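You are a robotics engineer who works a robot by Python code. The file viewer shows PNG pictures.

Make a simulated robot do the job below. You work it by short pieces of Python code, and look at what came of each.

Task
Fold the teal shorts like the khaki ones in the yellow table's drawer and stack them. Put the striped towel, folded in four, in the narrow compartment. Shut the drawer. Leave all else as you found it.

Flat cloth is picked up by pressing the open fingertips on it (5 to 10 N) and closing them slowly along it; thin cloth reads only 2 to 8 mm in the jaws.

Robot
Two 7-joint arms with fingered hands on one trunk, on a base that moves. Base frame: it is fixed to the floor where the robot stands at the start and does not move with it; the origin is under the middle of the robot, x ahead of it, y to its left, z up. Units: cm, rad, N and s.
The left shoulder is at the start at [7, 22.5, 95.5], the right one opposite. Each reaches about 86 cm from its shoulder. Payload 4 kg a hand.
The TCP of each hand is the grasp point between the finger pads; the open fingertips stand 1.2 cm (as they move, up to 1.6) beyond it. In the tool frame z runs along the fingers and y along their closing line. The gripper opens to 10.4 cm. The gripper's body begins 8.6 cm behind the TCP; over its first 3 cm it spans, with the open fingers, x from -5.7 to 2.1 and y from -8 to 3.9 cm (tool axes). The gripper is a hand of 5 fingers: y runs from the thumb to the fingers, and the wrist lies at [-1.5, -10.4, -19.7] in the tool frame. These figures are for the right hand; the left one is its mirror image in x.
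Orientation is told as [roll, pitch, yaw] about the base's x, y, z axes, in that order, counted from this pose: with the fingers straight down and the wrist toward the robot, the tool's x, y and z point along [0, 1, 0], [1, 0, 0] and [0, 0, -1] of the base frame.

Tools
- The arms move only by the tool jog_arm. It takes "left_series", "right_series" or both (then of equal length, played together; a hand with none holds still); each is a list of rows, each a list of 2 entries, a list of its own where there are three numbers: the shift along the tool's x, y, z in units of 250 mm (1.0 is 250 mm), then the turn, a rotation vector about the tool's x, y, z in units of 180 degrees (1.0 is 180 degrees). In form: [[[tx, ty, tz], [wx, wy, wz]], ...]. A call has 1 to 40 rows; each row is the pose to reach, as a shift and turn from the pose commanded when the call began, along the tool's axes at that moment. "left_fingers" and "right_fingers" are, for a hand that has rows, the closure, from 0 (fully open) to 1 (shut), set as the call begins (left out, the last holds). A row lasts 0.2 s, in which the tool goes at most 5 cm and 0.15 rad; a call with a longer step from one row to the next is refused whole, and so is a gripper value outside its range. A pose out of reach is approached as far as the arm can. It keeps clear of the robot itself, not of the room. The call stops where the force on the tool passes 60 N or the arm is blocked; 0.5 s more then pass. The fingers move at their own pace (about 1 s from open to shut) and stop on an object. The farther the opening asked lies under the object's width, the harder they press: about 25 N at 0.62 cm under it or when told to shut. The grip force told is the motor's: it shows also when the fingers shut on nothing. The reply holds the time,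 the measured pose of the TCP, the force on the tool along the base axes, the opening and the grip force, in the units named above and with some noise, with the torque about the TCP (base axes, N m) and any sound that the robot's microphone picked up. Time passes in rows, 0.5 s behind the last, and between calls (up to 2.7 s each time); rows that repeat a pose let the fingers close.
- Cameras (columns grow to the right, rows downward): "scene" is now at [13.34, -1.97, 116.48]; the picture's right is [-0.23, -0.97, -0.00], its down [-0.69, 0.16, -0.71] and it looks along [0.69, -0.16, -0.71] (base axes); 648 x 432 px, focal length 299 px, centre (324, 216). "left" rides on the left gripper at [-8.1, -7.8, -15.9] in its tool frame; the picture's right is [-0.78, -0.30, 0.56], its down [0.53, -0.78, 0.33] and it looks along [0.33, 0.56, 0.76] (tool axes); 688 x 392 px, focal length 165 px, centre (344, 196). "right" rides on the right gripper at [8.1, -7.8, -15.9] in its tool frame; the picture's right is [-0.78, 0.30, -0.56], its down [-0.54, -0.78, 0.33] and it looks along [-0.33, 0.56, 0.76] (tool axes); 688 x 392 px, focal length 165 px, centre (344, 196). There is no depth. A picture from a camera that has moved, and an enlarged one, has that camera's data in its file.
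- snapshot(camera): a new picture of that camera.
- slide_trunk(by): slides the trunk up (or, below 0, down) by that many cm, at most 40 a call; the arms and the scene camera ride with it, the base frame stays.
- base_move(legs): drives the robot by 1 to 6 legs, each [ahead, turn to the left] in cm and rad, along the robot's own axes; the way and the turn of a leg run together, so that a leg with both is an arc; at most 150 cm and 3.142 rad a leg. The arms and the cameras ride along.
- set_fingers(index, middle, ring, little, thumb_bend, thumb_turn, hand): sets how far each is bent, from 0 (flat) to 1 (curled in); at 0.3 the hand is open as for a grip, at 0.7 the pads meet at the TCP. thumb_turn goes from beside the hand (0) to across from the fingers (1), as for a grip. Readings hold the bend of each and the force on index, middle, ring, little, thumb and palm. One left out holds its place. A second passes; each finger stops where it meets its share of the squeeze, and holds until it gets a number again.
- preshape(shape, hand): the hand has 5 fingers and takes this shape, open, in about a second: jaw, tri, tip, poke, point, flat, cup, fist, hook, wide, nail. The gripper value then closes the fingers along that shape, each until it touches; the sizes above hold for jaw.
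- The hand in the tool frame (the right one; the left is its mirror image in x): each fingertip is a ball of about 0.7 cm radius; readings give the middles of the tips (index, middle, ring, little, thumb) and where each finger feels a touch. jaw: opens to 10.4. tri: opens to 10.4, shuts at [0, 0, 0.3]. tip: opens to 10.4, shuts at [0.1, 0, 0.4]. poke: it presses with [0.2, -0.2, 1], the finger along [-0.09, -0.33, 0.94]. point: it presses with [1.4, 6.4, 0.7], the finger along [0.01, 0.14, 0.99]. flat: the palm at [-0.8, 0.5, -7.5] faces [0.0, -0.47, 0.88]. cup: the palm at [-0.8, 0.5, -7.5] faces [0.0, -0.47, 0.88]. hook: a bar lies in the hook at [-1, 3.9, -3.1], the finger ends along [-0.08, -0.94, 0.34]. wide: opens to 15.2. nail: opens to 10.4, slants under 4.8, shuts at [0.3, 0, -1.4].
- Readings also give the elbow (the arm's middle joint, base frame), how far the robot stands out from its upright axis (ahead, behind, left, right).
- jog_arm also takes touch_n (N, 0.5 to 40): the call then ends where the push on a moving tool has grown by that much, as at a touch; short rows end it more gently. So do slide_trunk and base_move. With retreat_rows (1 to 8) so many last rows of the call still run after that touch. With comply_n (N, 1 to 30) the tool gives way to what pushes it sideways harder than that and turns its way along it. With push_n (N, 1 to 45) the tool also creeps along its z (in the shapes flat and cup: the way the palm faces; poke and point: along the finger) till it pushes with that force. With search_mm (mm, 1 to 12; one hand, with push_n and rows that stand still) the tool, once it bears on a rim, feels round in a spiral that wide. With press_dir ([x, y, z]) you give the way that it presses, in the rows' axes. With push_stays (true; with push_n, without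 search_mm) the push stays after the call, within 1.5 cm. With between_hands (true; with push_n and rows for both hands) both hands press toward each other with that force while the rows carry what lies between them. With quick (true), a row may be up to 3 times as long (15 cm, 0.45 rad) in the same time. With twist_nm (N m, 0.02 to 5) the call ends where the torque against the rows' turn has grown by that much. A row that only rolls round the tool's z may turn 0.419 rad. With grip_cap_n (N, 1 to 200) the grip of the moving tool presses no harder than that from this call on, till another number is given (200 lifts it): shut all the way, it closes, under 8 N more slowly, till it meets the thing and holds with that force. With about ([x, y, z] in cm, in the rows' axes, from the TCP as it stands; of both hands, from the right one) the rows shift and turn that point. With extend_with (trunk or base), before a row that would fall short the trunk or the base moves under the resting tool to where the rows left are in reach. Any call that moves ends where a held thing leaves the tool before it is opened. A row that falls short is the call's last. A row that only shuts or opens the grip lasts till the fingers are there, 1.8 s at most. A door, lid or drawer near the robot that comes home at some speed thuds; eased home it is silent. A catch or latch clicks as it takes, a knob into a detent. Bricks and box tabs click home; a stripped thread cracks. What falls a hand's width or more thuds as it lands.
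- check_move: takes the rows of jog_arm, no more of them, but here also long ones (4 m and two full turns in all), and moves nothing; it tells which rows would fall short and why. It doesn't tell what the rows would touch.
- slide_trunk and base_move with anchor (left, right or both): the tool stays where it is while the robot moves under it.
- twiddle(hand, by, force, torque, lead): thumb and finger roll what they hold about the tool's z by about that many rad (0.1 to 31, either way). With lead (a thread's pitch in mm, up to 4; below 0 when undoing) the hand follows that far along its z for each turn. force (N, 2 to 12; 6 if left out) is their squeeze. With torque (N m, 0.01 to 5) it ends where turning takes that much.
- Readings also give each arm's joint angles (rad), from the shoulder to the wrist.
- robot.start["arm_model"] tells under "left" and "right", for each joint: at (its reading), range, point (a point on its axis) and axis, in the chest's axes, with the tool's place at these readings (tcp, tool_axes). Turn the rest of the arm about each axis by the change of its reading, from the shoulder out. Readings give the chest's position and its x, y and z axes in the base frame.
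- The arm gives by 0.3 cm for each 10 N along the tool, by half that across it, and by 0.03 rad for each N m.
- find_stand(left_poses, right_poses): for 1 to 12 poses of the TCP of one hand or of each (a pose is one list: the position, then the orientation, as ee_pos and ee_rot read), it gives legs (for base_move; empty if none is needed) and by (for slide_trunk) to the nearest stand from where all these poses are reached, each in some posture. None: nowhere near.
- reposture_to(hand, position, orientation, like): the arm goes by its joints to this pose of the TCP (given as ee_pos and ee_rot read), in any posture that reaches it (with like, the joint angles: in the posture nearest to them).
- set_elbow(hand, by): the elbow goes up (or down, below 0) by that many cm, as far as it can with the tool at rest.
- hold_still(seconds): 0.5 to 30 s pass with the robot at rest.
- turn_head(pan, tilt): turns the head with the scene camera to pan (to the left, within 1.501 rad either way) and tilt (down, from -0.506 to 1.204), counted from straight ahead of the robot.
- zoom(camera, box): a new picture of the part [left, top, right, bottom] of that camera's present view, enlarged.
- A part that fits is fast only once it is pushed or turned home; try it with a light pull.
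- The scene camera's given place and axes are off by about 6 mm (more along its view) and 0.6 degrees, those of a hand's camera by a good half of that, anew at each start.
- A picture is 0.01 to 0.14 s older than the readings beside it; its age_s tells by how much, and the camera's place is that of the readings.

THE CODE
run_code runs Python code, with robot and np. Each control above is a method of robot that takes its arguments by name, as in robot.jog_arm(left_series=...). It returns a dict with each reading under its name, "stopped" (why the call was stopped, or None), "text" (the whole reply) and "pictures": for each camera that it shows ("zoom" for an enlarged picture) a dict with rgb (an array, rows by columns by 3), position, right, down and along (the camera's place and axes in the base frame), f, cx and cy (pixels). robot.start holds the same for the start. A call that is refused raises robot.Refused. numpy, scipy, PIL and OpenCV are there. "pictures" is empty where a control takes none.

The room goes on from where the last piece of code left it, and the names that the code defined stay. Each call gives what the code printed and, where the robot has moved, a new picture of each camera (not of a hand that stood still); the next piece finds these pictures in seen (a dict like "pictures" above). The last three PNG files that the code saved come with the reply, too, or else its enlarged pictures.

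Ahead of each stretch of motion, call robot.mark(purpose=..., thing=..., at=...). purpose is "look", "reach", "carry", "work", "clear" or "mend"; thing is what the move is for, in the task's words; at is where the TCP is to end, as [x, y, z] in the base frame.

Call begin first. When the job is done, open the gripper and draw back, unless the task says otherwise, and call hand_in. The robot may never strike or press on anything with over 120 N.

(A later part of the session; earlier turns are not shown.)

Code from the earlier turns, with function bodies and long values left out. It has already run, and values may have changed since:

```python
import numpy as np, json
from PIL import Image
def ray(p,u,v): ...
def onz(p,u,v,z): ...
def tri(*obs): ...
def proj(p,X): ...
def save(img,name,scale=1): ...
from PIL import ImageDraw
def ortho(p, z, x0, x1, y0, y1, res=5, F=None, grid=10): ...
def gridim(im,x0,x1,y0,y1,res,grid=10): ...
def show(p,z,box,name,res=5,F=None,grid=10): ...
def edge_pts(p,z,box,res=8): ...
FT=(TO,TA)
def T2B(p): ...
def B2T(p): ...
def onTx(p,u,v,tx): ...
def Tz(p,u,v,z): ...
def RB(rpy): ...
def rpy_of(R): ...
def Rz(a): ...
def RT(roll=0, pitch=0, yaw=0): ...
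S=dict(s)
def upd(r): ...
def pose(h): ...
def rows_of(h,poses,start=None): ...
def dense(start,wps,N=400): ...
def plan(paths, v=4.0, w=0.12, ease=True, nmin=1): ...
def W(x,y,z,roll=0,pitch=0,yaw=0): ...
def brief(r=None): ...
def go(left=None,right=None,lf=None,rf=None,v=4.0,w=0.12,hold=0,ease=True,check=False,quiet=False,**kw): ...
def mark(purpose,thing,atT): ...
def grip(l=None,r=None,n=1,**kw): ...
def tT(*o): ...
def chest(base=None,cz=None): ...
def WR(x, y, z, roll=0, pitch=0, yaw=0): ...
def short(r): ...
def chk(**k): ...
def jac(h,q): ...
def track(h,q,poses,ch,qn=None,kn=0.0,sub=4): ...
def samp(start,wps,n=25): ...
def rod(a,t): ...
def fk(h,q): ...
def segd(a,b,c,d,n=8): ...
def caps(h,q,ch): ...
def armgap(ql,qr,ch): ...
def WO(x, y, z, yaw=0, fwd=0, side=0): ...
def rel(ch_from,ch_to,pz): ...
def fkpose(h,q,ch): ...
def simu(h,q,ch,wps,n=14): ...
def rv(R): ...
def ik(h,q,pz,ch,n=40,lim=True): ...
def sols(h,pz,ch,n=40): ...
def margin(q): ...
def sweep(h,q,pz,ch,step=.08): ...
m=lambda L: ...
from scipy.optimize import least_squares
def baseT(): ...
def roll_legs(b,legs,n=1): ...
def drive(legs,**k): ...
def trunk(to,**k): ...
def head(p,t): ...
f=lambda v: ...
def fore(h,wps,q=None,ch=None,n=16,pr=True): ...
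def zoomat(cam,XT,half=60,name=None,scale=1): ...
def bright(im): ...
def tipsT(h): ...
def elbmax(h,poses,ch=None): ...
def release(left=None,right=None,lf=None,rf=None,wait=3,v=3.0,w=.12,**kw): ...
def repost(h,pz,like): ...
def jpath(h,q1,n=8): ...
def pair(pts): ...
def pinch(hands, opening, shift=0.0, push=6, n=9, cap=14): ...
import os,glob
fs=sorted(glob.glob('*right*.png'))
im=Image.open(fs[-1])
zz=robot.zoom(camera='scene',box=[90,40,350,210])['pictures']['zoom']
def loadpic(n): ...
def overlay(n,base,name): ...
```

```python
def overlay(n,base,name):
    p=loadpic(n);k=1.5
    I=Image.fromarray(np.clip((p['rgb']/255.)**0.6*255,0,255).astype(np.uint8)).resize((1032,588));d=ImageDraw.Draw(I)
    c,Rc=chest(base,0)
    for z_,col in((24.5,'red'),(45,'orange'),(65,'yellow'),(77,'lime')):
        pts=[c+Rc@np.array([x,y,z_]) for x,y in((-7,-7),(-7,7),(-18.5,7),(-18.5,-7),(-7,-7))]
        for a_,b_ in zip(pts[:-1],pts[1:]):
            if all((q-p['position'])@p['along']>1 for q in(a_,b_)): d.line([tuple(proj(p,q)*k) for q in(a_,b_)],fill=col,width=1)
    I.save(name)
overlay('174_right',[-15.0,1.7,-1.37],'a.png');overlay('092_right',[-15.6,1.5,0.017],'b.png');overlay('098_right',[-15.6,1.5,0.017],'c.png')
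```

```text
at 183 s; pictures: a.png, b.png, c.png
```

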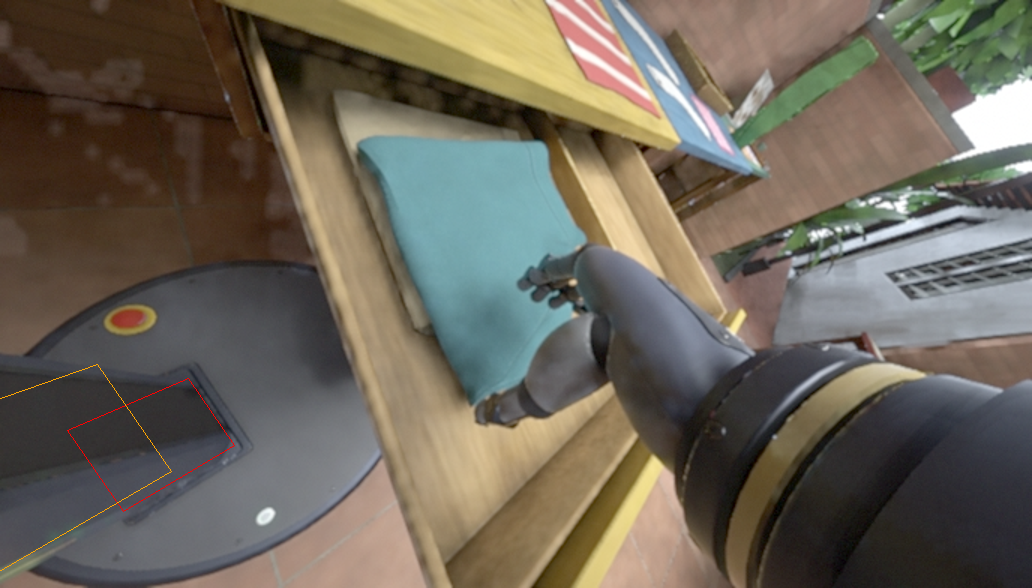

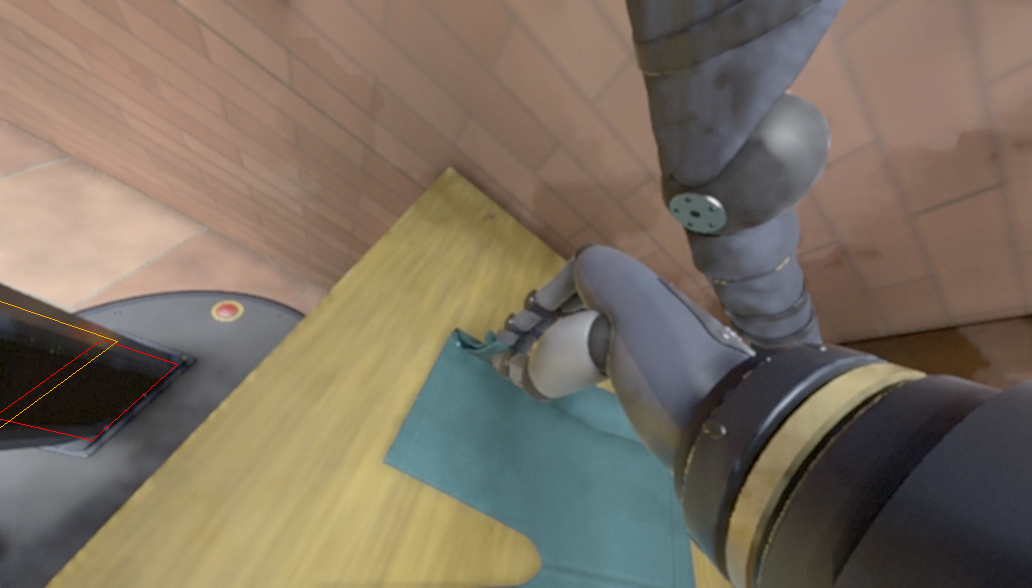

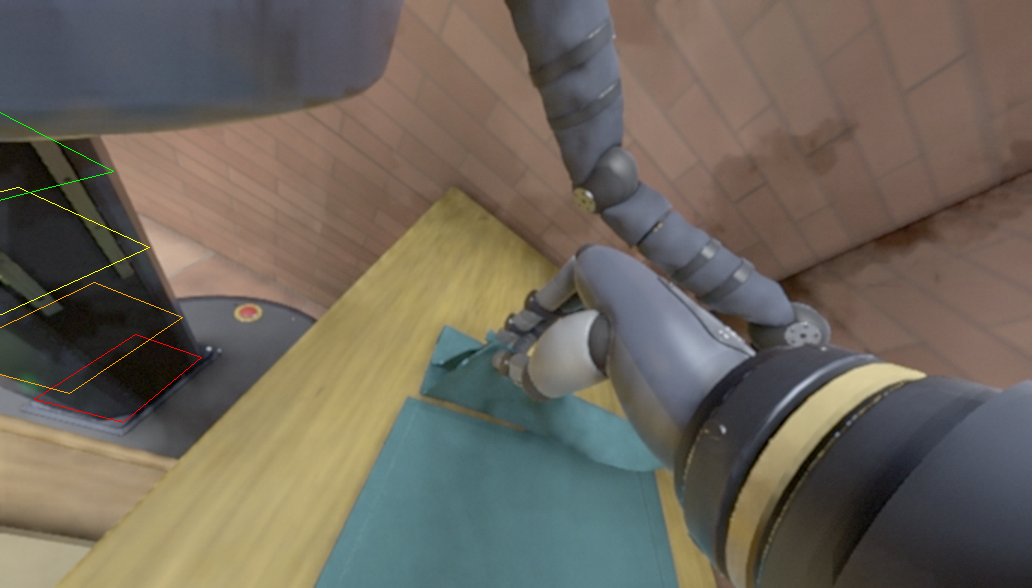

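```python
goal=np.array([-11.5,-12.5,-1.55]);b0=baseT()
f=lambda v:(roll_legs(b0,[[4,v[0]],[v[1],v[2]]])[-1]-goal)*[1,1,50]
v=least_squares(f,[0.1,11,-0.3]).x;legs=[[4,v[0]],[v[1],v[2]]];print(legs)
for b in roll_legs(b0,legs,4):
    c=np.array([b[:2]+rod([0,0,1],b[2])[:2,:2]@q for q in((-6,-7.3),(-6,7.3),(-18.5,7.3),(-18.5,-7.3))]);print(b.round(2),'mast xmax',c[:,0].max().round(1),'ymin',c[:,1].min().round(1))
for cz in(113,117):
    chH=chest(goal,131);chL=chest(goal,cz);dz=131-cz
    a=fore('left',[WO(51.5,-76.7,85+dz,-78,15,0)],ch=chH,pr=False);b=fore('right',[WO(7.4,-76,85+dz,-82,0,0)],ch=chH,pr=False)
    print(cz,a[-1][0].round(2),b[-1][0].round(2),a[-1][3].round(1),b[-1][3].round(1))
    LF=[WO(51.5,-76.7,81.3,-78,15,0),WO(51.5,-71,88,-82,12,-4),WO(51.5,-63,92,-88,8,-12),WO(51.5,-55,89,-94,5,-22),WO(51.5,-50.5,84,-98,4,-30)]
    RF=[WO(7.4,-76,81.3,-82,0,0),WO(7.4,-70.5,88,-85,0,-4),WO(7.4,-62.5,92,-88,0,-12),WO(7.4,-54.5,89,-90,0,-22),WO(7.4,-49.5,84,-92,0,-30)]
    A=fore('left',LF,q=a[-1][0],ch=chL,n=20);B=fore('right',RF,q=b[-1][0],ch=chL,n=20)
    print('  wrists',A[-1][2].round(0),B[-1][2].round(0))
    A2=fore('left',[WO(50,-47,92,-110,0,-20),WO(38,-52,91,-150,0,-5),WO(29.7,-56,81.3,-180,0,0),WO(29.7,-56,107,-180),WO(-10,-62,105,-170),WO(-33,-62.7,93,-180),WO(-10,-62.7,70,-180)],q=A[-1][0],ch=chL,n=40)
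```

```text
[[4, np.float64(0.22005579508555212)], [np.float64(10.705774652604395), np.float64(-0.3999479826544424)]]
[-14.82   0.7   -1.32] mast xmax -9.3 ymin 4.7
[-14.54  -0.26  -1.26] mast xmax -9.4 ymin 3.2
[-14.21  -1.2   -1.21] mast xmax -9.5 ymin 1.8
[-13.83  -2.12  -1.15] mast xmax -9.6 ymin 0.4
[-12.86  -4.62  -1.25] mast xmax -7.8 ymin -1.2
[-12.14  -7.19  -1.35] mast xmax -6.3 ymin -2.9
[-11.69  -9.83  -1.45] mast xmax -5.2 ymin -4.8
[-11.5  -12.5   -1.55] mast xmax -4.3 ymin -6.7
113 [ 1.14  1.02 -1.09  0.92  1.02 -0.83  0.08] [ 1.09 -0.37 -0.9   0.82  0.18 -1.32  0.82] 0.0 0.0
left err 0.0 marg 0.18 q end [ 1.93  2.07 -2.24  1.63  2.68 -0.38 -1.6 ] elb zmin 104.5 ymax -5.4
    [[40, -34, 105], [43, -26, 109], [44, -18, 115], [43, -11, 115], [41, -5, 107], [41, -5, 107]]
right err 0.0 marg 0.0 q end [ 0.68 -0.27 -1.63  1.72 -0.52 -2.01  1.45] elb zmin 88.7 ymax -39.3
    [[-21, -46, 98], [-22, -46, 96], [-22, -45, 94], [-22, -42, 91], [-23, -39, 89], [-23, -39, 89]]
  wrists [ 53. -32.  96.] [  6. -31.  96.]
left err 0.0 marg 0.21 q end [ 1.16  0.44 -1.67  1.38  1.74 -0.74 -0.86] elb zmin 100.4 ymax -4.5
    [[44, -17, 114], [43, -28, 114], [36, -41, 116], [7, -52, 114], [20, -49, 102], [24, -47, 100]]
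117 [ 1.1   0.98 -1.15  0.85  1.04 -0.74  0.09] [ 1.04 -0.38 -0.94  0.75  0.16 -1.23  0.84] 0.0 0.0
left err 0.0 marg 0.07 q end [ 2.07  2.07 -2.42  1.55  2.79 -0.39 -1.78] elb zmin 107.3 ymax -6.3
    [[39, -35, 108], [43, -26, 112], [44, -19, 118], [43, -12, 118], [40, -6, 109], [40, -6, 109]]
right err 0.0 marg 0.0 q end [ 0.6  -0.24 -1.65  1.64 -0.59 -1.91  1.5 ] elb zmin 90.8 ymax -37.4
    [[-20, -45, 101], [-22, -45, 99], [-23, -43, 96], [-23, -41, 93], [-24, -37, 91], [-24, -37, 91]]
  wrists [ 53. -32.  96.] [  6. -31.  96.]
left err 0.0 marg 0.12 q end [ 1.1   0.39 -1.7   1.27  1.79 -0.69 -0.97] elb zmin 102.7 ymax -5.4
    [[44, -18, 117], [43, -27, 118], [37, -40, 120], [7, -52, 117], [19, -49, 104], [22, -47, 103]]
at 183 s; pictures: none, as the robot has not moved
```

```python
mark('reach','striped towel',[51.5,-76.7,81.3])
r=drive(legs)
LA=[WO(38,-55,100,-80,10,-8),WO(51.3,-76.5,101.5,-78,15,0)];RA=[WO(-8,-68,100,-80,3,-5),WO(7.4,-75.8,101.5,-80,0,0)]
a=fore('left',LA);b=fore('right',RA)
r=go(left=LA,right=RA,check=True)
if 'every row' in r['text']:
    r=go(left=LA,right=RA,lf=0.64,rf=0.64,v=4.5,quiet=True)
    r=trunk(S['chest position'][2]-16)
    r=head(0.55,0.85)
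```

```text
left T [ 12.2 -51.8  94. ] rpy [  1.8 -15.5 -91.9] F [-0.2, -0.4, -0.7] w 3.43 g 0.2 ff [0.0, 0.0, 0.0, 0.1, 0.0, 0.0] elb [ 41. -25. 118.] q [ 0.42  1.18 -1.26  2.39 -0.22 -1.15  1.48]
right T [-34.2 -55.   94. ] rpy [  6.  -10.8 -90.2] F [-1.3, 0.6, -0.3] w 4.09 g 0.0 ff [0.0, 0.0, 0.0, 0.0, 0.1, 0.0] elb [-56. -16. 107.] q [-0.27  0.76 -0.24  2.33  0.15 -1.05  0.8 ]
base T [-11.6 -12.7] -1.548 chest z 131.12 t 186.4
left err 0.0 marg 0.11 q end [ 0.99  0.95 -0.81  0.91  0.88 -0.88  0.02] elb zmin 121.1 ymax -17.4
    [[44, -21, 128], [44, -18, 133], [44, -17, 134], [44, -21, 129], [40, -31, 122], [38, -36, 121]]
right err 0.0 marg 0.06 q end [ 1.06 -0.35 -0.94  0.83  0.21 -1.29  0.81] elb zmin 101.6 ymax -19.0
    [[-50, -24, 103], [-43, -32, 102], [-36, -37, 103], [-29, -42, 107], [-22, -45, 113], [-20, -47, 117]]
16 rows: every row is in reach
left fingertips at the last pose, as now bent (base frame): [[117.8, -56.8, 101.1], [119.3, -56.2, 101.6], [120.6, -55.6, 102.3], [121.7, -55.3, 103.9], [116.4, -52.2, 101.1]]
right fingertips at the last pose, as now bent (base frame): [[75.7, -64.6, 101.1], [74.1, -65.2, 101.1], [72.6, -65.8, 101.5], [71.3, -66.5, 102.7], [73.0, -59.5, 101.2]]
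left T [ 51.5 -76.4  85.8] rpy [ 14.8  -3.1 -78.3] F [-1.1, -0.8, -0.6] w 3.74 g 0.0 ff [0.0, 0.1, 0.1, 0.0, 0.1, 0.0] elb [ 38. -36. 105.] q [ 1.01  0.97 -0.85  0.92  0.9  -0.87  0.04]
right T [  7.4 -75.5  85.6] rpy [  0.   -0.1 -79.7] F [0.0, 0.2, -0.5] w 3.63 g 0.0 ff [0.1, 0.1, 0.0, 0.0, 0.0, 0.1] elb [-22. -49. 104.] q [ 1.17 -0.28 -1.19  0.86  0.45 -1.26  0.94]
base T [-11.6 -12.7] -1.548 chest z 115.04 t 192.0
at 193 s; pictures: scene, right, left
```

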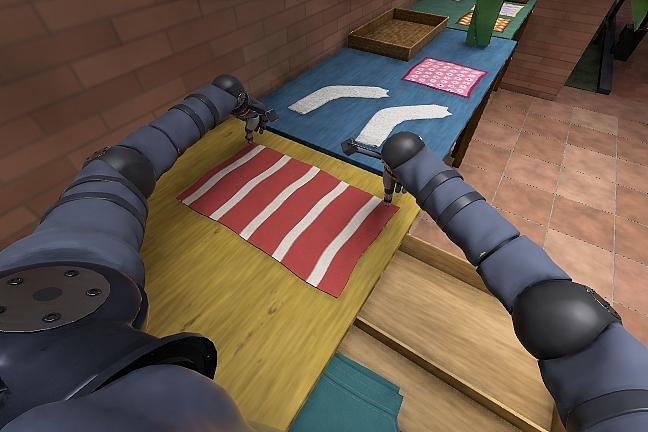

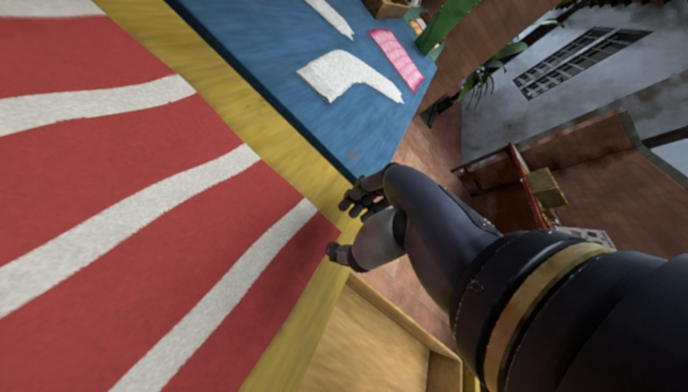

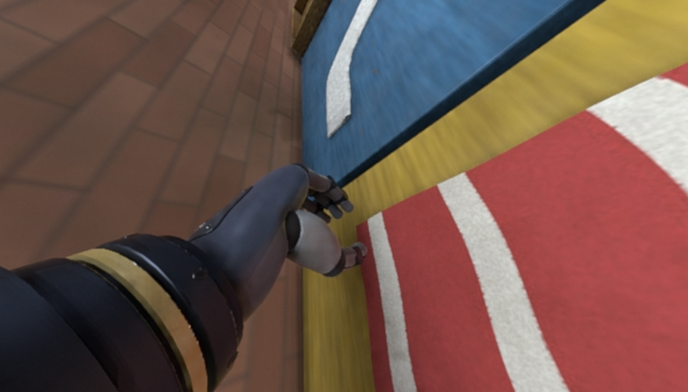

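```python
P5=dict(seen)
a_=zoomat('left',[50,-76,80.5],60);b_=zoomat('right',[9,-76,80.5],60)
show(a_,80.5,(42,60,-88,-68),'o1.png',res=30,F=FT,grid=2);show(b_,80.5,(-2,16,-88,-68),'o2.png',res=30,F=FT,grid=2)
print(tipsT('left'),tipsT('right'))
print('blue table edge',tT((P5['left'],520,62),(P5['scene'],300,141)))
```

```text
[[ 51.53 -79.1   85.15]
 [ 53.13 -78.78  85.6 ]
 [ 54.52 -78.54  86.34]
 [ 55.63 -78.38  87.98]
 [ 50.99 -73.96  85.09]] [[  8.52 -78.07  85.  ]
 [  6.7  -78.32  85.03]
 [  5.21 -78.62  85.42]
 [  3.74 -79.11  86.61]
 [  6.96 -72.87  85.1 ]]
blue table edge (array([ 35.1, -77.7,  89.4]), [0.33, 0.33])
at 193 s; pictures: o1.png, o2.png
```

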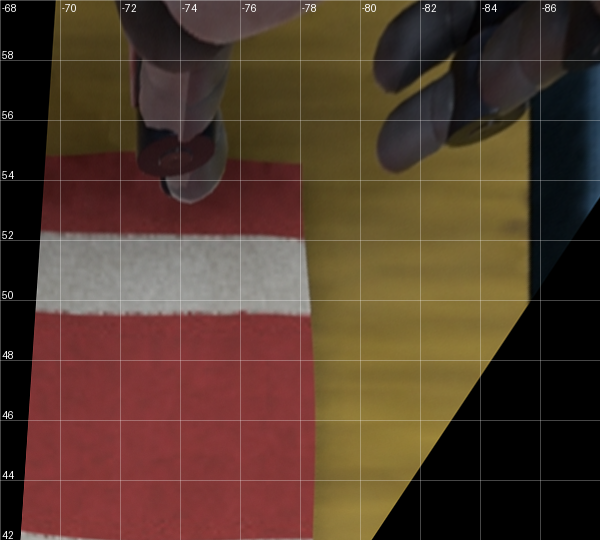

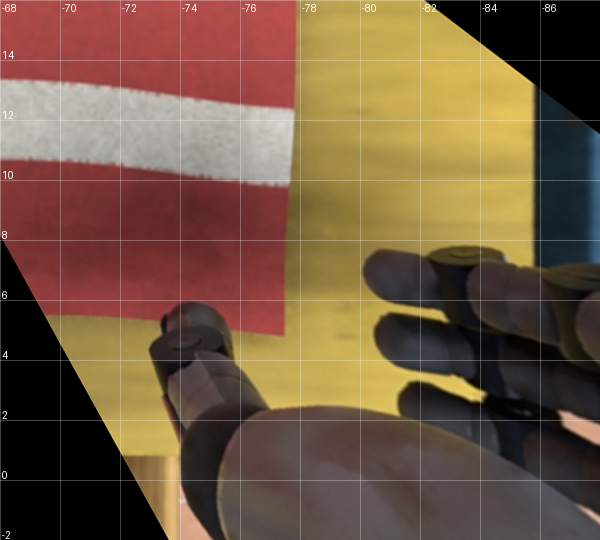

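```python
LA=[WO(52,-76.0,82.6,-80,13,-2.5),WO(52,-76.0,80.3,-80,13,-2.5)];RA=[WO(7.4,-75.5,82.5,-83,0,-2.5),WO(7.4,-75.5,80.2,-83,0,-2.5)]
r=go(left=LA,right=RA,check=True)
if 'every row' in r['text']:
    r=go(left=LA,right=RA,v=0.7,ease=False,touch_n=3,quiet=True);print(r['stopped'])
    r=pinch(['left','right'],0.64,shift=-0.5,push=7,n=9)
    a_=zoomat('left',[52,-76,81],40,'a.png',1.1);b_=zoomat('right',[8,-76,81],40,'b.png',1.1)
```

```text
2 rows: every row is in reach
left fingertips at the last pose, as now bent (base frame): [[118.2, -56.3, 80.0], [119.8, -55.8, 80.4], [121.2, -55.2, 81.1], [122.3, -54.9, 82.6], [116.9, -51.3, 79.8]]
right fingertips at the last pose, as now bent (base frame): [[75.4, -64.4, 80.0], [73.8, -65.0, 80.0], [72.3, -65.4, 80.4], [70.9, -66.1, 81.6], [73.2, -59.6, 79.9]]
stopped in row 8 (right hand): the force on the tool changed by as much as was asked; the commanded pose now lies on the row's line, as far along as the tool got
left T [ 51.8 -75.5  81.6] rpy [ 12.4  -4.9 -80.6] F [-0.6, -0.7, 5.7] w 0.0 g 6.7 ff [0.0, 0.0, 0.0, 0.0, 0.1, 0.1] elb [ 38. -35. 104.] q [ 0.9   0.97 -0.82  0.87  1.01 -0.73 -0.06]
right T [  7.5 -74.9  81.5] rpy [  0.1  -2.6 -82.7] F [1.5, -1.1, 7.4] w 0.02 g 6.9 ff [0.0, 0.0, 0.0, 0.0, 0.0, 0.1] elb [-23. -49. 104.] q [ 1.19 -0.26 -1.44  0.85  0.52 -1.16  1.16]
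base T [-11.6 -12.7] -1.548 chest z 115.18 t 199.9
  > left joints allow a turn about the tool's z of: [0.524, -1.571]
  > right joints allow a turn about the tool's z of: [0.175, -1.222]
left [[51.3, -75.91, 81.02], [53.01, -75.73, 81.31], [54.41, -74.98, 82.08], [55.66, -74.86, 83.63], [51.72, -74.3, 81.09]]
right [[8.15, -74.96, 81.14], [6.44, -75.05, 81.09], [4.79, -75.24, 81.36], [3.33, -75.62, 82.64], [7.29, -73.56, 81.13]]
at 200 s; pictures: scene, right, left, a.png, b.png
```

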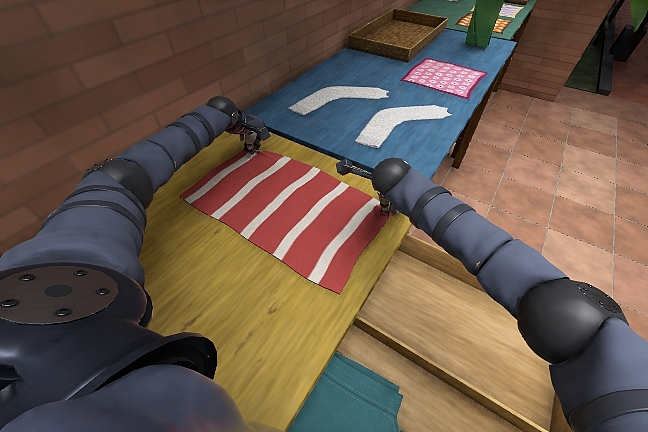

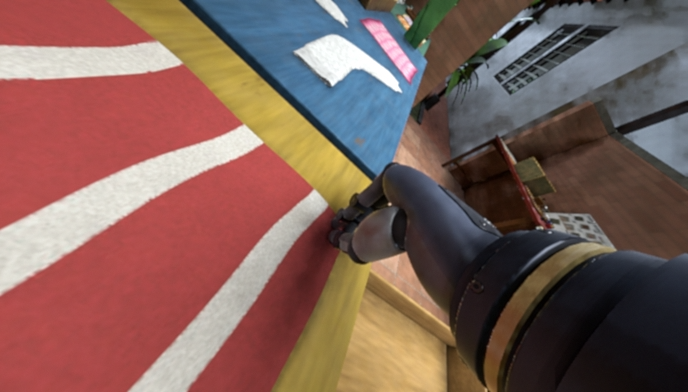

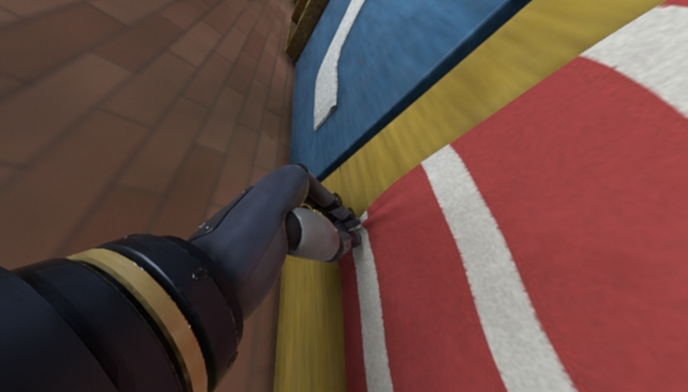

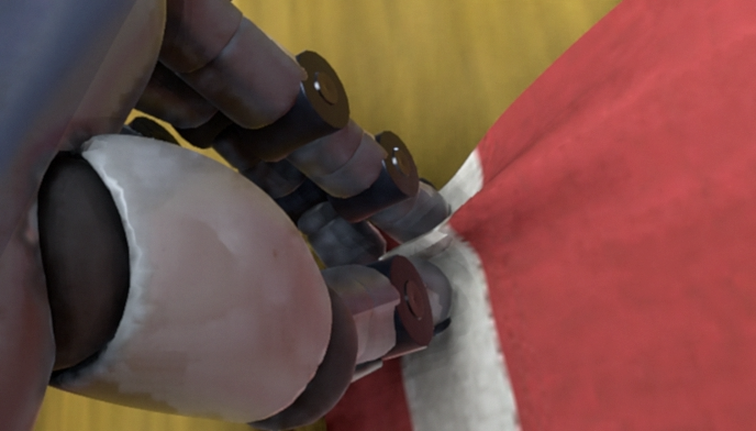

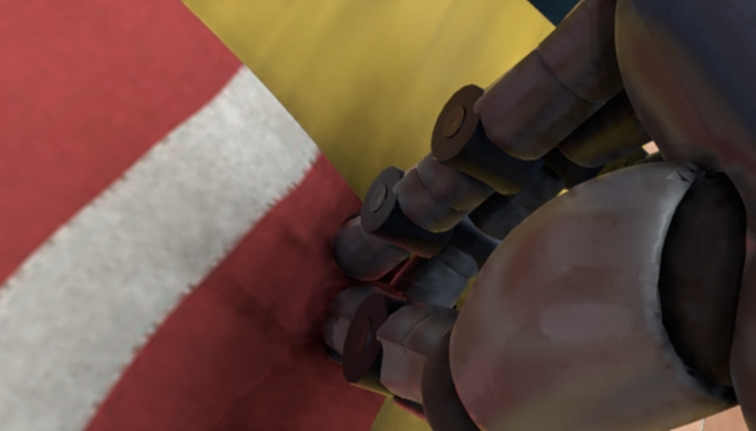

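```python
print(Tz(P5['scene'],176,198,80.5),Tz(P5['scene'],338,297,80.5),'->',Tz(seen['scene'],180,196,80.5),Tz(seen['scene'],339,293,80.5))
LF1=[WO(51.8,-72,86.5,-82,12,-4),WO(51.8,-64.5,91.5,-87,9,-11)];RF1=[WO(7.5,-71.4,86.5,-85,0,-4),WO(7.5,-63.8,91.5,-88,0,-11)]
LF2=[WO(51.8,-56.5,88.5,-92,5,-22),WO(51.8,-52.3,84,-96,4,-32)];RF2=[WO(7.5,-55.8,88.5,-90,0,-22),WO(7.5,-51.3,84,-92,0,-32)]
fore('left',LF1+LF2);fore('right',RF1+RF2)
r=go(left=LF1+LF2,right=RF1+RF2,check=True)
mark('work','striped towel',[51.8,-52,84])
r=go(left=LF1,right=RF1,v=1.8,grip_cap_n=12)
zz=zoomat('scene',[30,-62,84],100,'a.png',1.4)
```

```text
[ 54.9 -49.4  80.5] [  5.5 -48.7  80.5] -> [ 54.9 -50.4  80.5] [  5.7 -49.6  80.5]
left err 0.0 marg 0.06 q end [ 2.11  2.04 -2.43  1.55  2.8  -0.36 -1.74] elb zmin 104.7 ymax -7.0
    [[41, -30, 106], [43, -24, 110], [44, -19, 116], [44, -14, 118], [42, -8, 110], [41, -7, 107]]
right err 1.6 marg 0.03 q end [ 1.21 -0.36 -2.02  1.62  0.2  -1.98  2.1 ] elb zmin 101.6 ymax -47.8
    [[-24, -50, 105], [-25, -51, 106], [-25, -50, 105], [-24, -49, 103], [-20, -49, 106], [-20, -48, 104]]
10 rows: right hand would fall short: row 10 (row 10: the arm would meet the robot's body; short by 0.8 cm and 0.017 rad; the last pose is in reach with the trunk moved by -45.0 cm; with extend_with the robot looks for a place from which the rows are in reach)
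left fingertips at the last pose, as now bent (base frame): [[112.6, -31.2, 83.2], [114.3, -31.1, 83.4], [115.7, -30.1, 83.7], [117.1, -29.5, 85.0], [113.1, -29.8, 82.5]]
right fingertips at the last pose, as now bent (base frame): [[70.1, -38.6, 83.4], [68.4, -38.8, 83.3], [66.8, -38.9, 83.5], [65.2, -38.7, 84.7], [69.4, -37.4, 82.6]]
left T [ 52.  -64.5  90.8] rpy [  8.3 -11.3 -86.6] F [-0.4, 0.1, 0.6] w 0.0 g 11.6 ff [0.1, 0.0, 0.0, 0.1, 0.1, 0.1] elb [ 44. -21. 114.] q [ 0.57  1.55 -0.76  1.47  1.43 -0.53 -0.  ]
right T [  7.5 -63.9  91. ] rpy [ -0.9 -10.7 -88. ] F [-0.2, 0.0, -0.3] w 0.02 g 11.6 ff [0.1, 0.1, 0.0, 0.0, 0.0, 0.1] elb [-25. -51. 107.] q [ 1.31 -0.18 -1.52  1.48  0.47 -1.68  1.55]
base T [-11.6 -12.7] -1.548 chest z 115.05 t 202.6
  > left joints allow a turn about the tool's z of: [0.0, 0.0]
  > right joints allow a turn about the tool's z of: [0.349, -2.618]
at 203 s; pictures: scene, right, left, a.png
```

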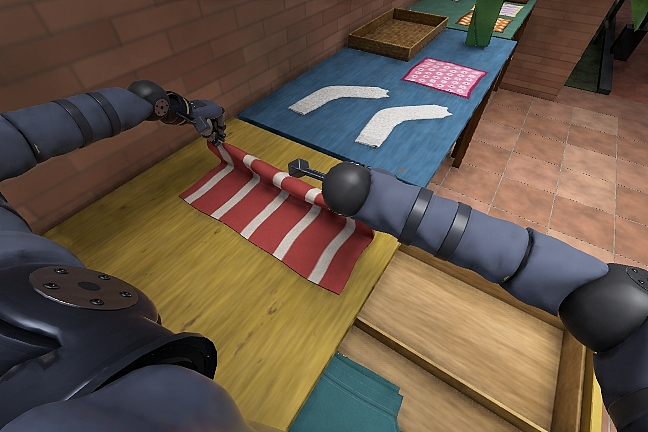

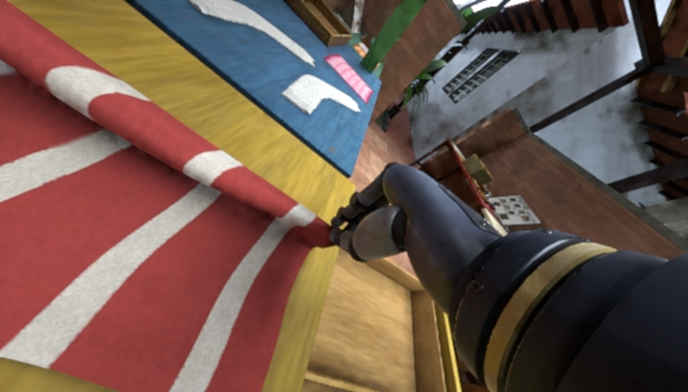

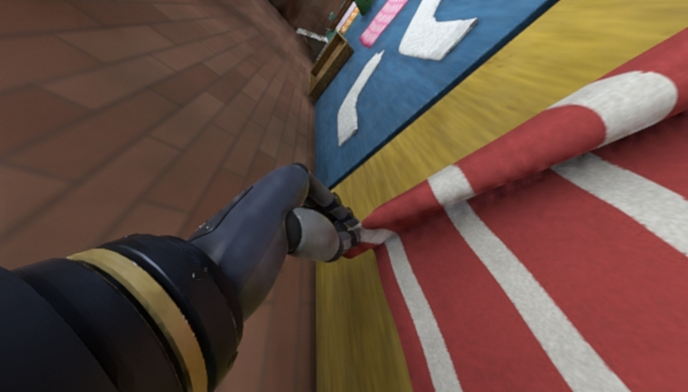

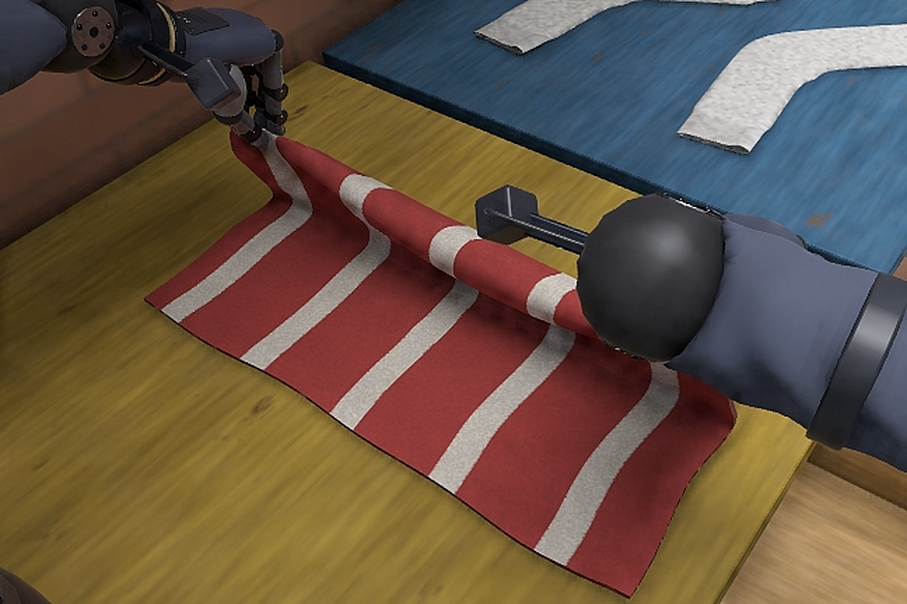

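```python
LF2=[WO(52.3,-57,88.8,-91,5,-21),WO(52.3,-53.0,84.3,-95,4,-30)];RF2=[WO(7.1,-56.3,88.8,-87,0,-21),WO(7.1,-52.2,84.3,-86,0,-29)]
r=go(left=LF2,right=RF2,check=True)
if 'every row' in r['text']:
    r=go(left=LF2,right=RF2,v=1.8)
    zz=zoomat('scene',[30,-58,82],100,'a.png',1.4)
    show(zz,81,(0,60,-72,-42),'o1.png',res=14,F=FT,grid=5)
```

```text
6 rows: every row is in reach
left fingertips at the last pose, as now bent (base frame): [[113.3, -32.0, 84.1], [114.9, -31.6, 84.3], [116.3, -30.8, 84.7], [117.7, -30.2, 86.0], [113.7, -30.5, 83.5]]
right fingertips at the last pose, as now bent (base frame): [[70.0, -39.6, 84.0], [68.2, -39.8, 83.9], [66.6, -40.1, 84.3], [65.1, -40.1, 85.6], [69.1, -38.5, 83.5]]
left T [ 52.4 -53.1  84.4] rpy [  7.1 -29.5 -96.1] F [-0.9, -1.4, -0.1] w 0.0 g 11.5 ff [0.0, 0.0, 0.0, 0.0, 0.0, 0.1] elb [ 41.  -8. 108.] q [ 2.08  2.   -2.4   1.55  2.73 -0.34 -1.62]
right T [  7.2 -52.3  84.4] rpy [ -2.4 -28.8 -85.8] F [0.7, 0.4, -0.6] w 0.02 g 12.0 ff [0.0, 0.0, 0.0, 0.1, 0.1, 0.0] elb [-24. -45.  96.] q [ 0.92 -0.23 -1.75  1.7  -0.2  -1.95  1.63]
base T [-11.6 -12.7] -1.548 chest z 115.07 t 205.5
  > left joints allow a turn about the tool's z of: [2.443, -0.873]
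  > right joints allow a turn about the tool's z of: [0.0, -2.094]
at 206 s; pictures: scene, right, left, a.png, o1.png
```

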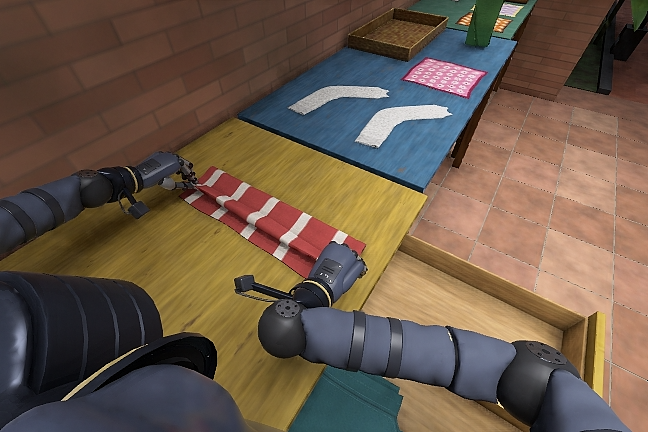

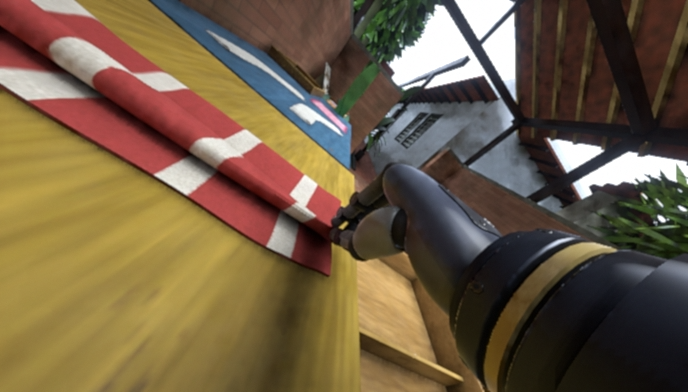

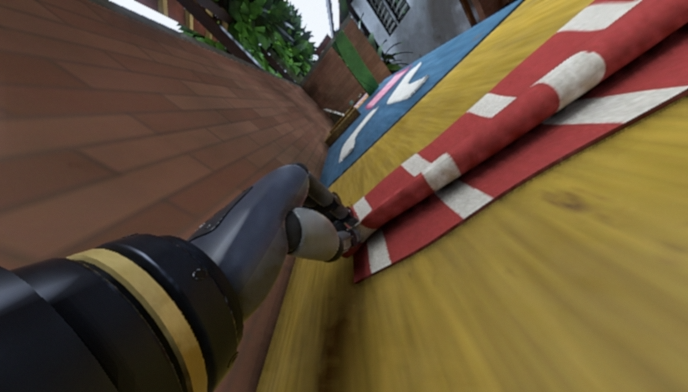

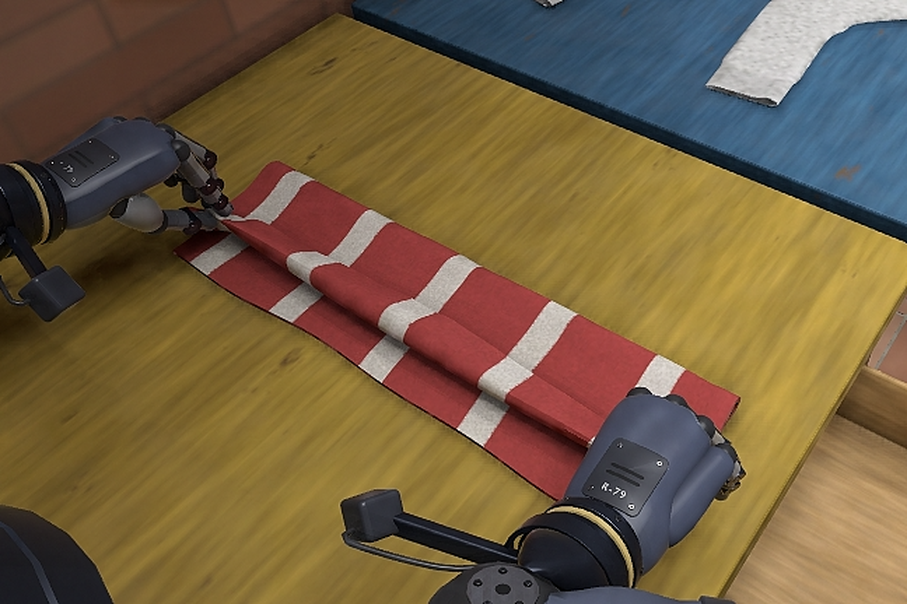

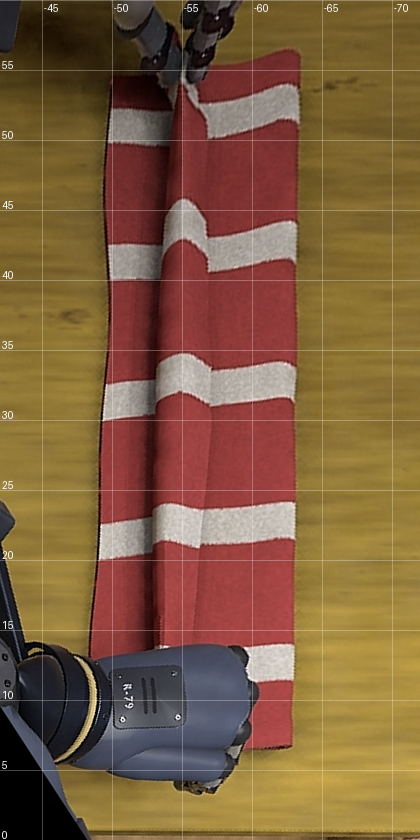

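```python
LL=[WO(52.3,-50.5,88,-97,4,-28),WO(47,-51,94,-112,0,-15)]
RR=[WO(6.8,-50.3,87.5,-86,0,-27),WO(-6,-52,91,-80,5,-22),WO(-30,-52,90,-60,15,-15)]
fore('left',LL);fore('right',RR)
r=go(left=LL,right=RR,check=True)
if 'every row' in r['text']:
    mark('clear','striped towel',[47,-51,94])
    r=release(left=LL,right=RR,lf=0.6,rf=0.6,grip_cap_n=200,v=4)
    zz=zoomat('scene',[30,-58,82],100,'a.png',1.4)
    show(zz,81,(0,60,-72,-42),'o1.png',res=14,F=FT,grid=5)
```

```text
left err 0.0 marg 0.14 q end [ 1.36  1.94 -1.58  1.7   2.34 -0.68 -1.1 ] elb zmin 108.3 ymax -5.8
    [[41, -6, 110], [41, -6, 112], [42, -7, 114], [42, -7, 116], [42, -8, 117], [42, -8, 117]]
right err 3.6 marg 0.03 q end [-0.1   0.09  0.34  2.49  0.84 -1.58 -0.39] elb zmin 82.3 ymax -18.8
    [[-26, -39, 89], [-35, -40, 89], [-46, -38, 90], [-46, -25, 85], [-38, -19, 82], [-38, -19, 82]]
12 rows: right hand would fall short: row 7, 8, 9, 10, 11, 12 (row 7: joint 4 at its end (1 is at the shoulder); short by 0.4 cm and 0.0 rad; the last pose is in reach with the trunk moved by 5.0 cm; with extend_with the robot looks for a place from which the rows are in reach)
left fingertips at the last pose, as now bent (base frame): [[107.4, -30.9, 93.6], [109.1, -31.1, 93.8], [110.6, -30.7, 94.3], [112.1, -30.9, 95.6], [108.3, -29.4, 93.5]]
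right fingertips at the last pose, as now bent (base frame): [[33.5, -46.3, 89.5], [32.0, -47.4, 89.2], [30.8, -48.4, 89.4], [29.5, -49.4, 90.5], [32.2, -45.8, 89.0]]
at 206 s; pictures: scene
```

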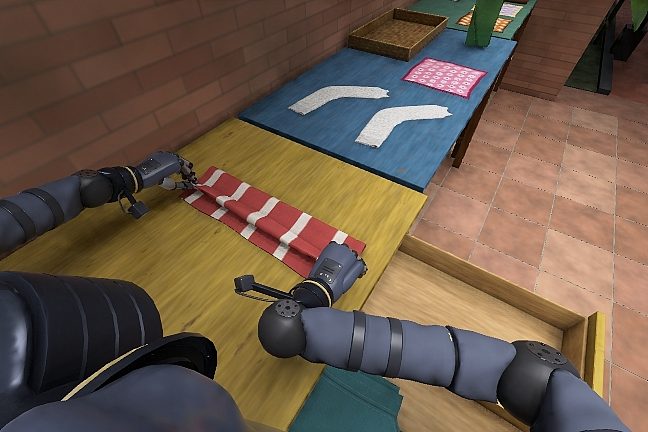

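```python
for RR in([WO(6.8,-50.8,87.5,-86,0,-27),WO(-3,-58,92,-78,0,-15),WO(-28,-66,91,-55,5,-5),WO(-52,-58,86,-25,20,0)],
          [WO(6.8,-50.8,87.5,-86,0,-27),WO(-3,-58,92,-70,0,-12),WO(-28,-64,91,-40,5,0),WO(-52,-52,84,-10,30,0)]):
    fore('right',RR,n=24)
    r=go(left=LL,right=RR,check=True)
```

```text
right err 0.0 marg 0.08 q end [ 0.09  1.12 -0.    1.44  2.07 -1.4  -1.24] elb zmin 89.3 ymax -24.2
    [[-30, -42, 91], [-41, -42, 91], [-52, -39, 94], [-60, -32, 98], [-63, -26, 101], [-64, -24, 101]]
20 rows: every row is in reach
left fingertips at the last pose, as now bent (base frame): [[107.4, -30.9, 93.6], [109.1, -31.1, 93.8], [110.6, -30.7, 94.3], [112.1, -30.9, 95.6], [108.3, -29.4, 93.5]]
right fingertips at the last pose, as now bent (base frame): [[12.9, -56.2, 85.4], [12.3, -57.9, 85.1], [11.8, -59.5, 85.1], [11.3, -61.0, 86.2], [11.5, -56.5, 85.0]]
right err 0.0 marg 0.09 q end [-0.06  1.02  0.16  1.36  2.17 -1.67 -1.56] elb zmin 89.3 ymax -22.0
    [[-32, -43, 91], [-43, -42, 92], [-53, -38, 95], [-60, -31, 97], [-62, -24, 98], [-62, -22, 98]]
20 rows: every row is in reach
left fingertips at the last pose, as now bent (base frame): [[107.4, -30.9, 93.6], [109.1, -31.1, 93.8], [110.6, -30.7, 94.3], [112.1, -30.9, 95.6], [108.3, -29.4, 93.5]]
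right fingertips at the last pose, as now bent (base frame): [[11.6, -50.2, 83.4], [11.4, -52.0, 83.1], [11.4, -53.7, 83.3], [11.0, -55.3, 84.4], [10.4, -50.9, 82.8]]
at 206 s; pictures: scene
```

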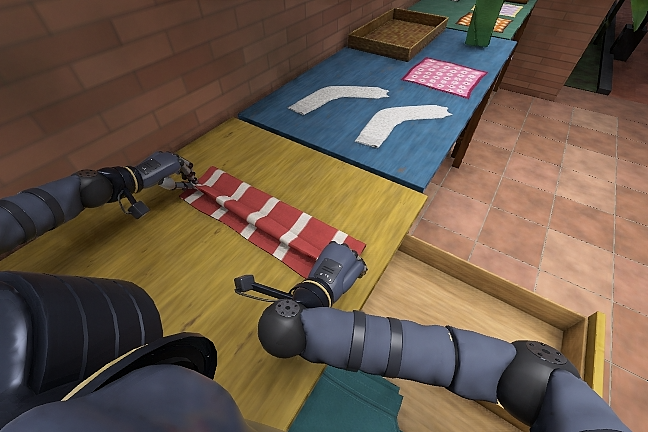

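```python
mark('clear','striped towel',[47,-51,94])
r=release(left=LL,right=RR,lf=0.6,rf=0.6,grip_cap_n=200,v=4.5,w=0.135)
zz=zoomat('scene',[30,-58,82],100,'a.png',1.4)
show(zz,81,(0,60,-72,-42),'o1.png',res=14,F=FT,grid=5)
```

```text
left T [ 46.9 -51.   94. ] rpy [   5.8  -14.  -112.6] F [0.1, 0.1, 0.5] w 4.0 g 0.1 ff [0.0, 0.0, 0.0, 0.0, 0.1, 0.0] elb [ 42.  -8. 115.] q [ 1.57  1.95 -1.7   1.71  2.21 -0.74 -1.01]
right T [-52.2 -52.1  83.5] rpy [  5.2 -30.  -11.1] F [-1.1, 0.3, -0.2] w 4.08 g 0.0 ff [0.1, 0.1, 0.1, 0.1, 0.0, 0.0] elb [-66. -23. 107.] q [ 0.07  1.36 -0.43  1.34  2.63 -1.42 -1.85]
base T [-11.6 -12.7] -1.548 chest z 114.93 t 211.4
  > left joints allow a turn about the tool's z of: [2.443, -0.349]
  > right joints allow a turn about the tool's z of: [0.349, -1.571]
at 211 s; pictures: scene, right, left, a.png, o1.png
```

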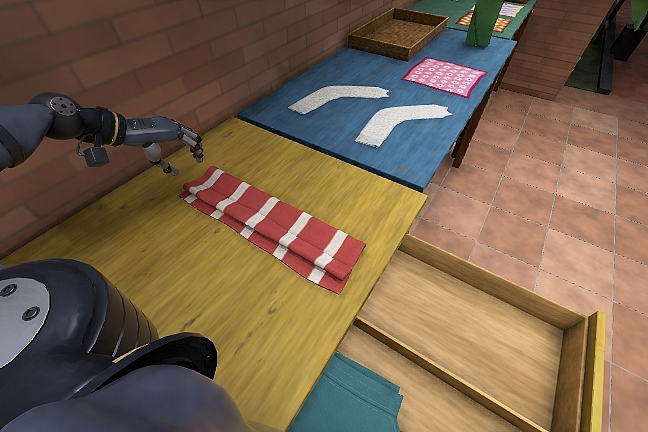

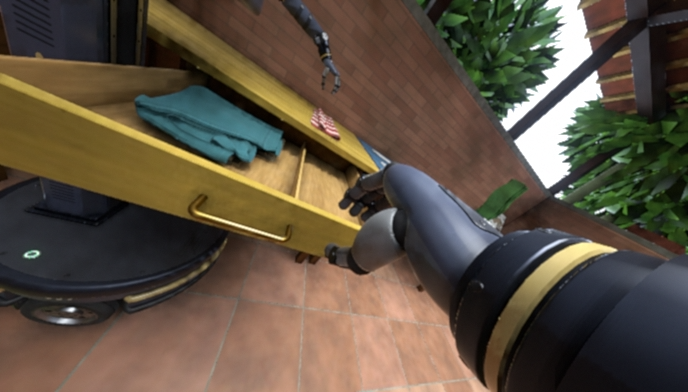

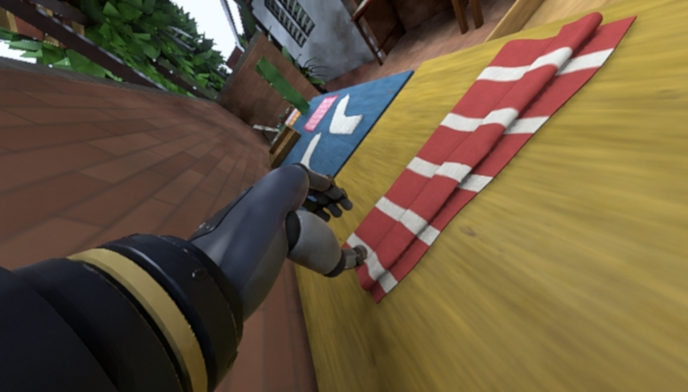

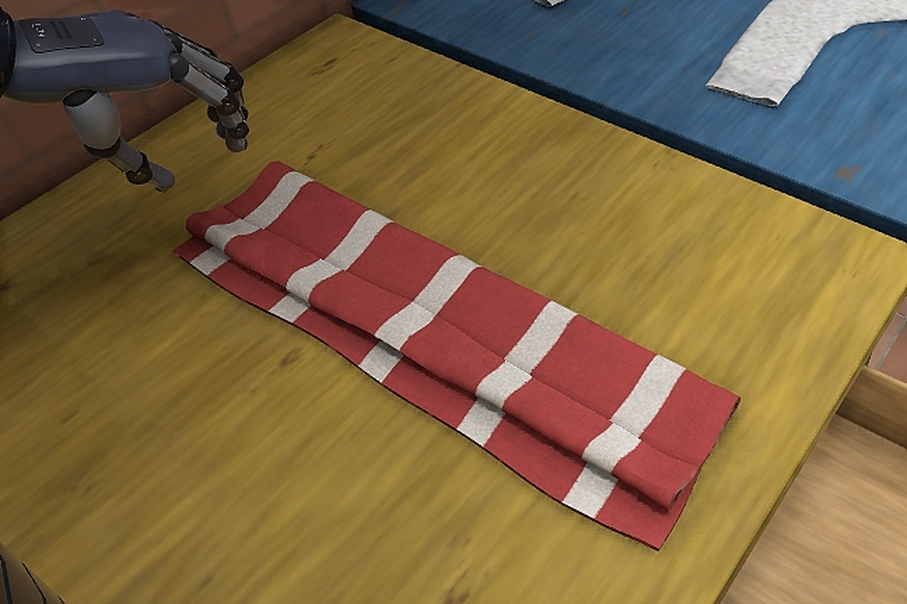

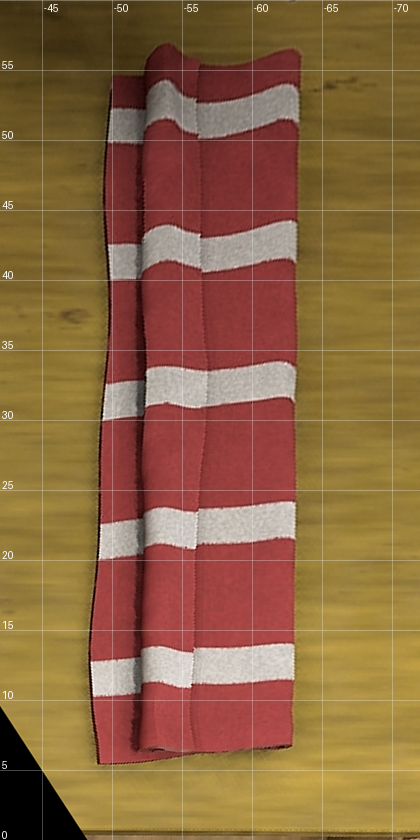

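```python
LA=[WO(38,-55,89,-108,0,-5),WO(29.5,-56.3,84.5,-100,0,0)]
a=fore('left',LA+[WO(29.5,-56.3,81.5,-100,0,0),WO(29.5,-56,86,-100),WO(29.7,-56,86,-180)])
r=go(left=LA,check=True)
if 'every row' in r['text']:
    mark('mend','striped towel',[29.5,-56.3,81.6])
    r=go(left=LA,lf=0.83,v=3.5)
    a_=zoomat('left',[29,-56,81],70,'a.png',1.3)
    show(a_,81.0,(18,42,-68,-44),'o1.png',res=26,F=FT,grid=2);print(tipsT('left'))
```

```text
left err 0.0 marg 0.43 q end [ 1.3   1.34 -1.52  1.52  2.18 -1.3  -1.57] elb zmin 112.5 ymax -9.8
    [[44, -14, 116], [44, -20, 114], [44, -19, 115], [44, -22, 114], [43, -26, 113], [43, -27, 112]]
7 rows: every row is in reach
left fingertips at the last pose, as now bent (base frame): [[91.4, -41.8, 84.2], [93.1, -41.7, 84.2], [94.7, -41.8, 84.6], [96.3, -41.9, 85.8], [91.8, -36.1, 84.3]]
left T [ 29.5 -56.4  84.6] rpy [  -0.1    0.3 -100. ] F [0.9, 0.2, -0.3] w 1.69 g 0.1 ff [0.1, 0.0, 0.0, 0.1, 0.0, 0.0] elb [ 44. -19. 114.] q [ 1.23  1.59 -1.59  2.06  1.12 -0.64  0.46]
right T [-52.1 -52.1  83.5] rpy [  5.2 -29.9 -11.2] F [0.3, 0.1, -0.3] w 4.08 g 0.2 ff [0.1, 0.0, 0.0, 0.0, 0.0, 0.0] elb [-66. -24. 107.] q [ 0.08  1.36 -0.44  1.35  2.63 -1.42 -1.84]
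base T [-11.6 -12.7] -1.548 chest z 114.93 t 213.4
  > left joints allow a turn about the tool's z of: [3.316, -2.443]
[[ 28.58 -57.91  84.11]
 [ 30.25 -58.16  84.17]
 [ 31.76 -58.53  84.45]
 [ 33.44 -59.08  85.83]
 [ 29.8  -54.71  84.35]]
at 213 s; pictures: scene, left, a.png, o1.png
```

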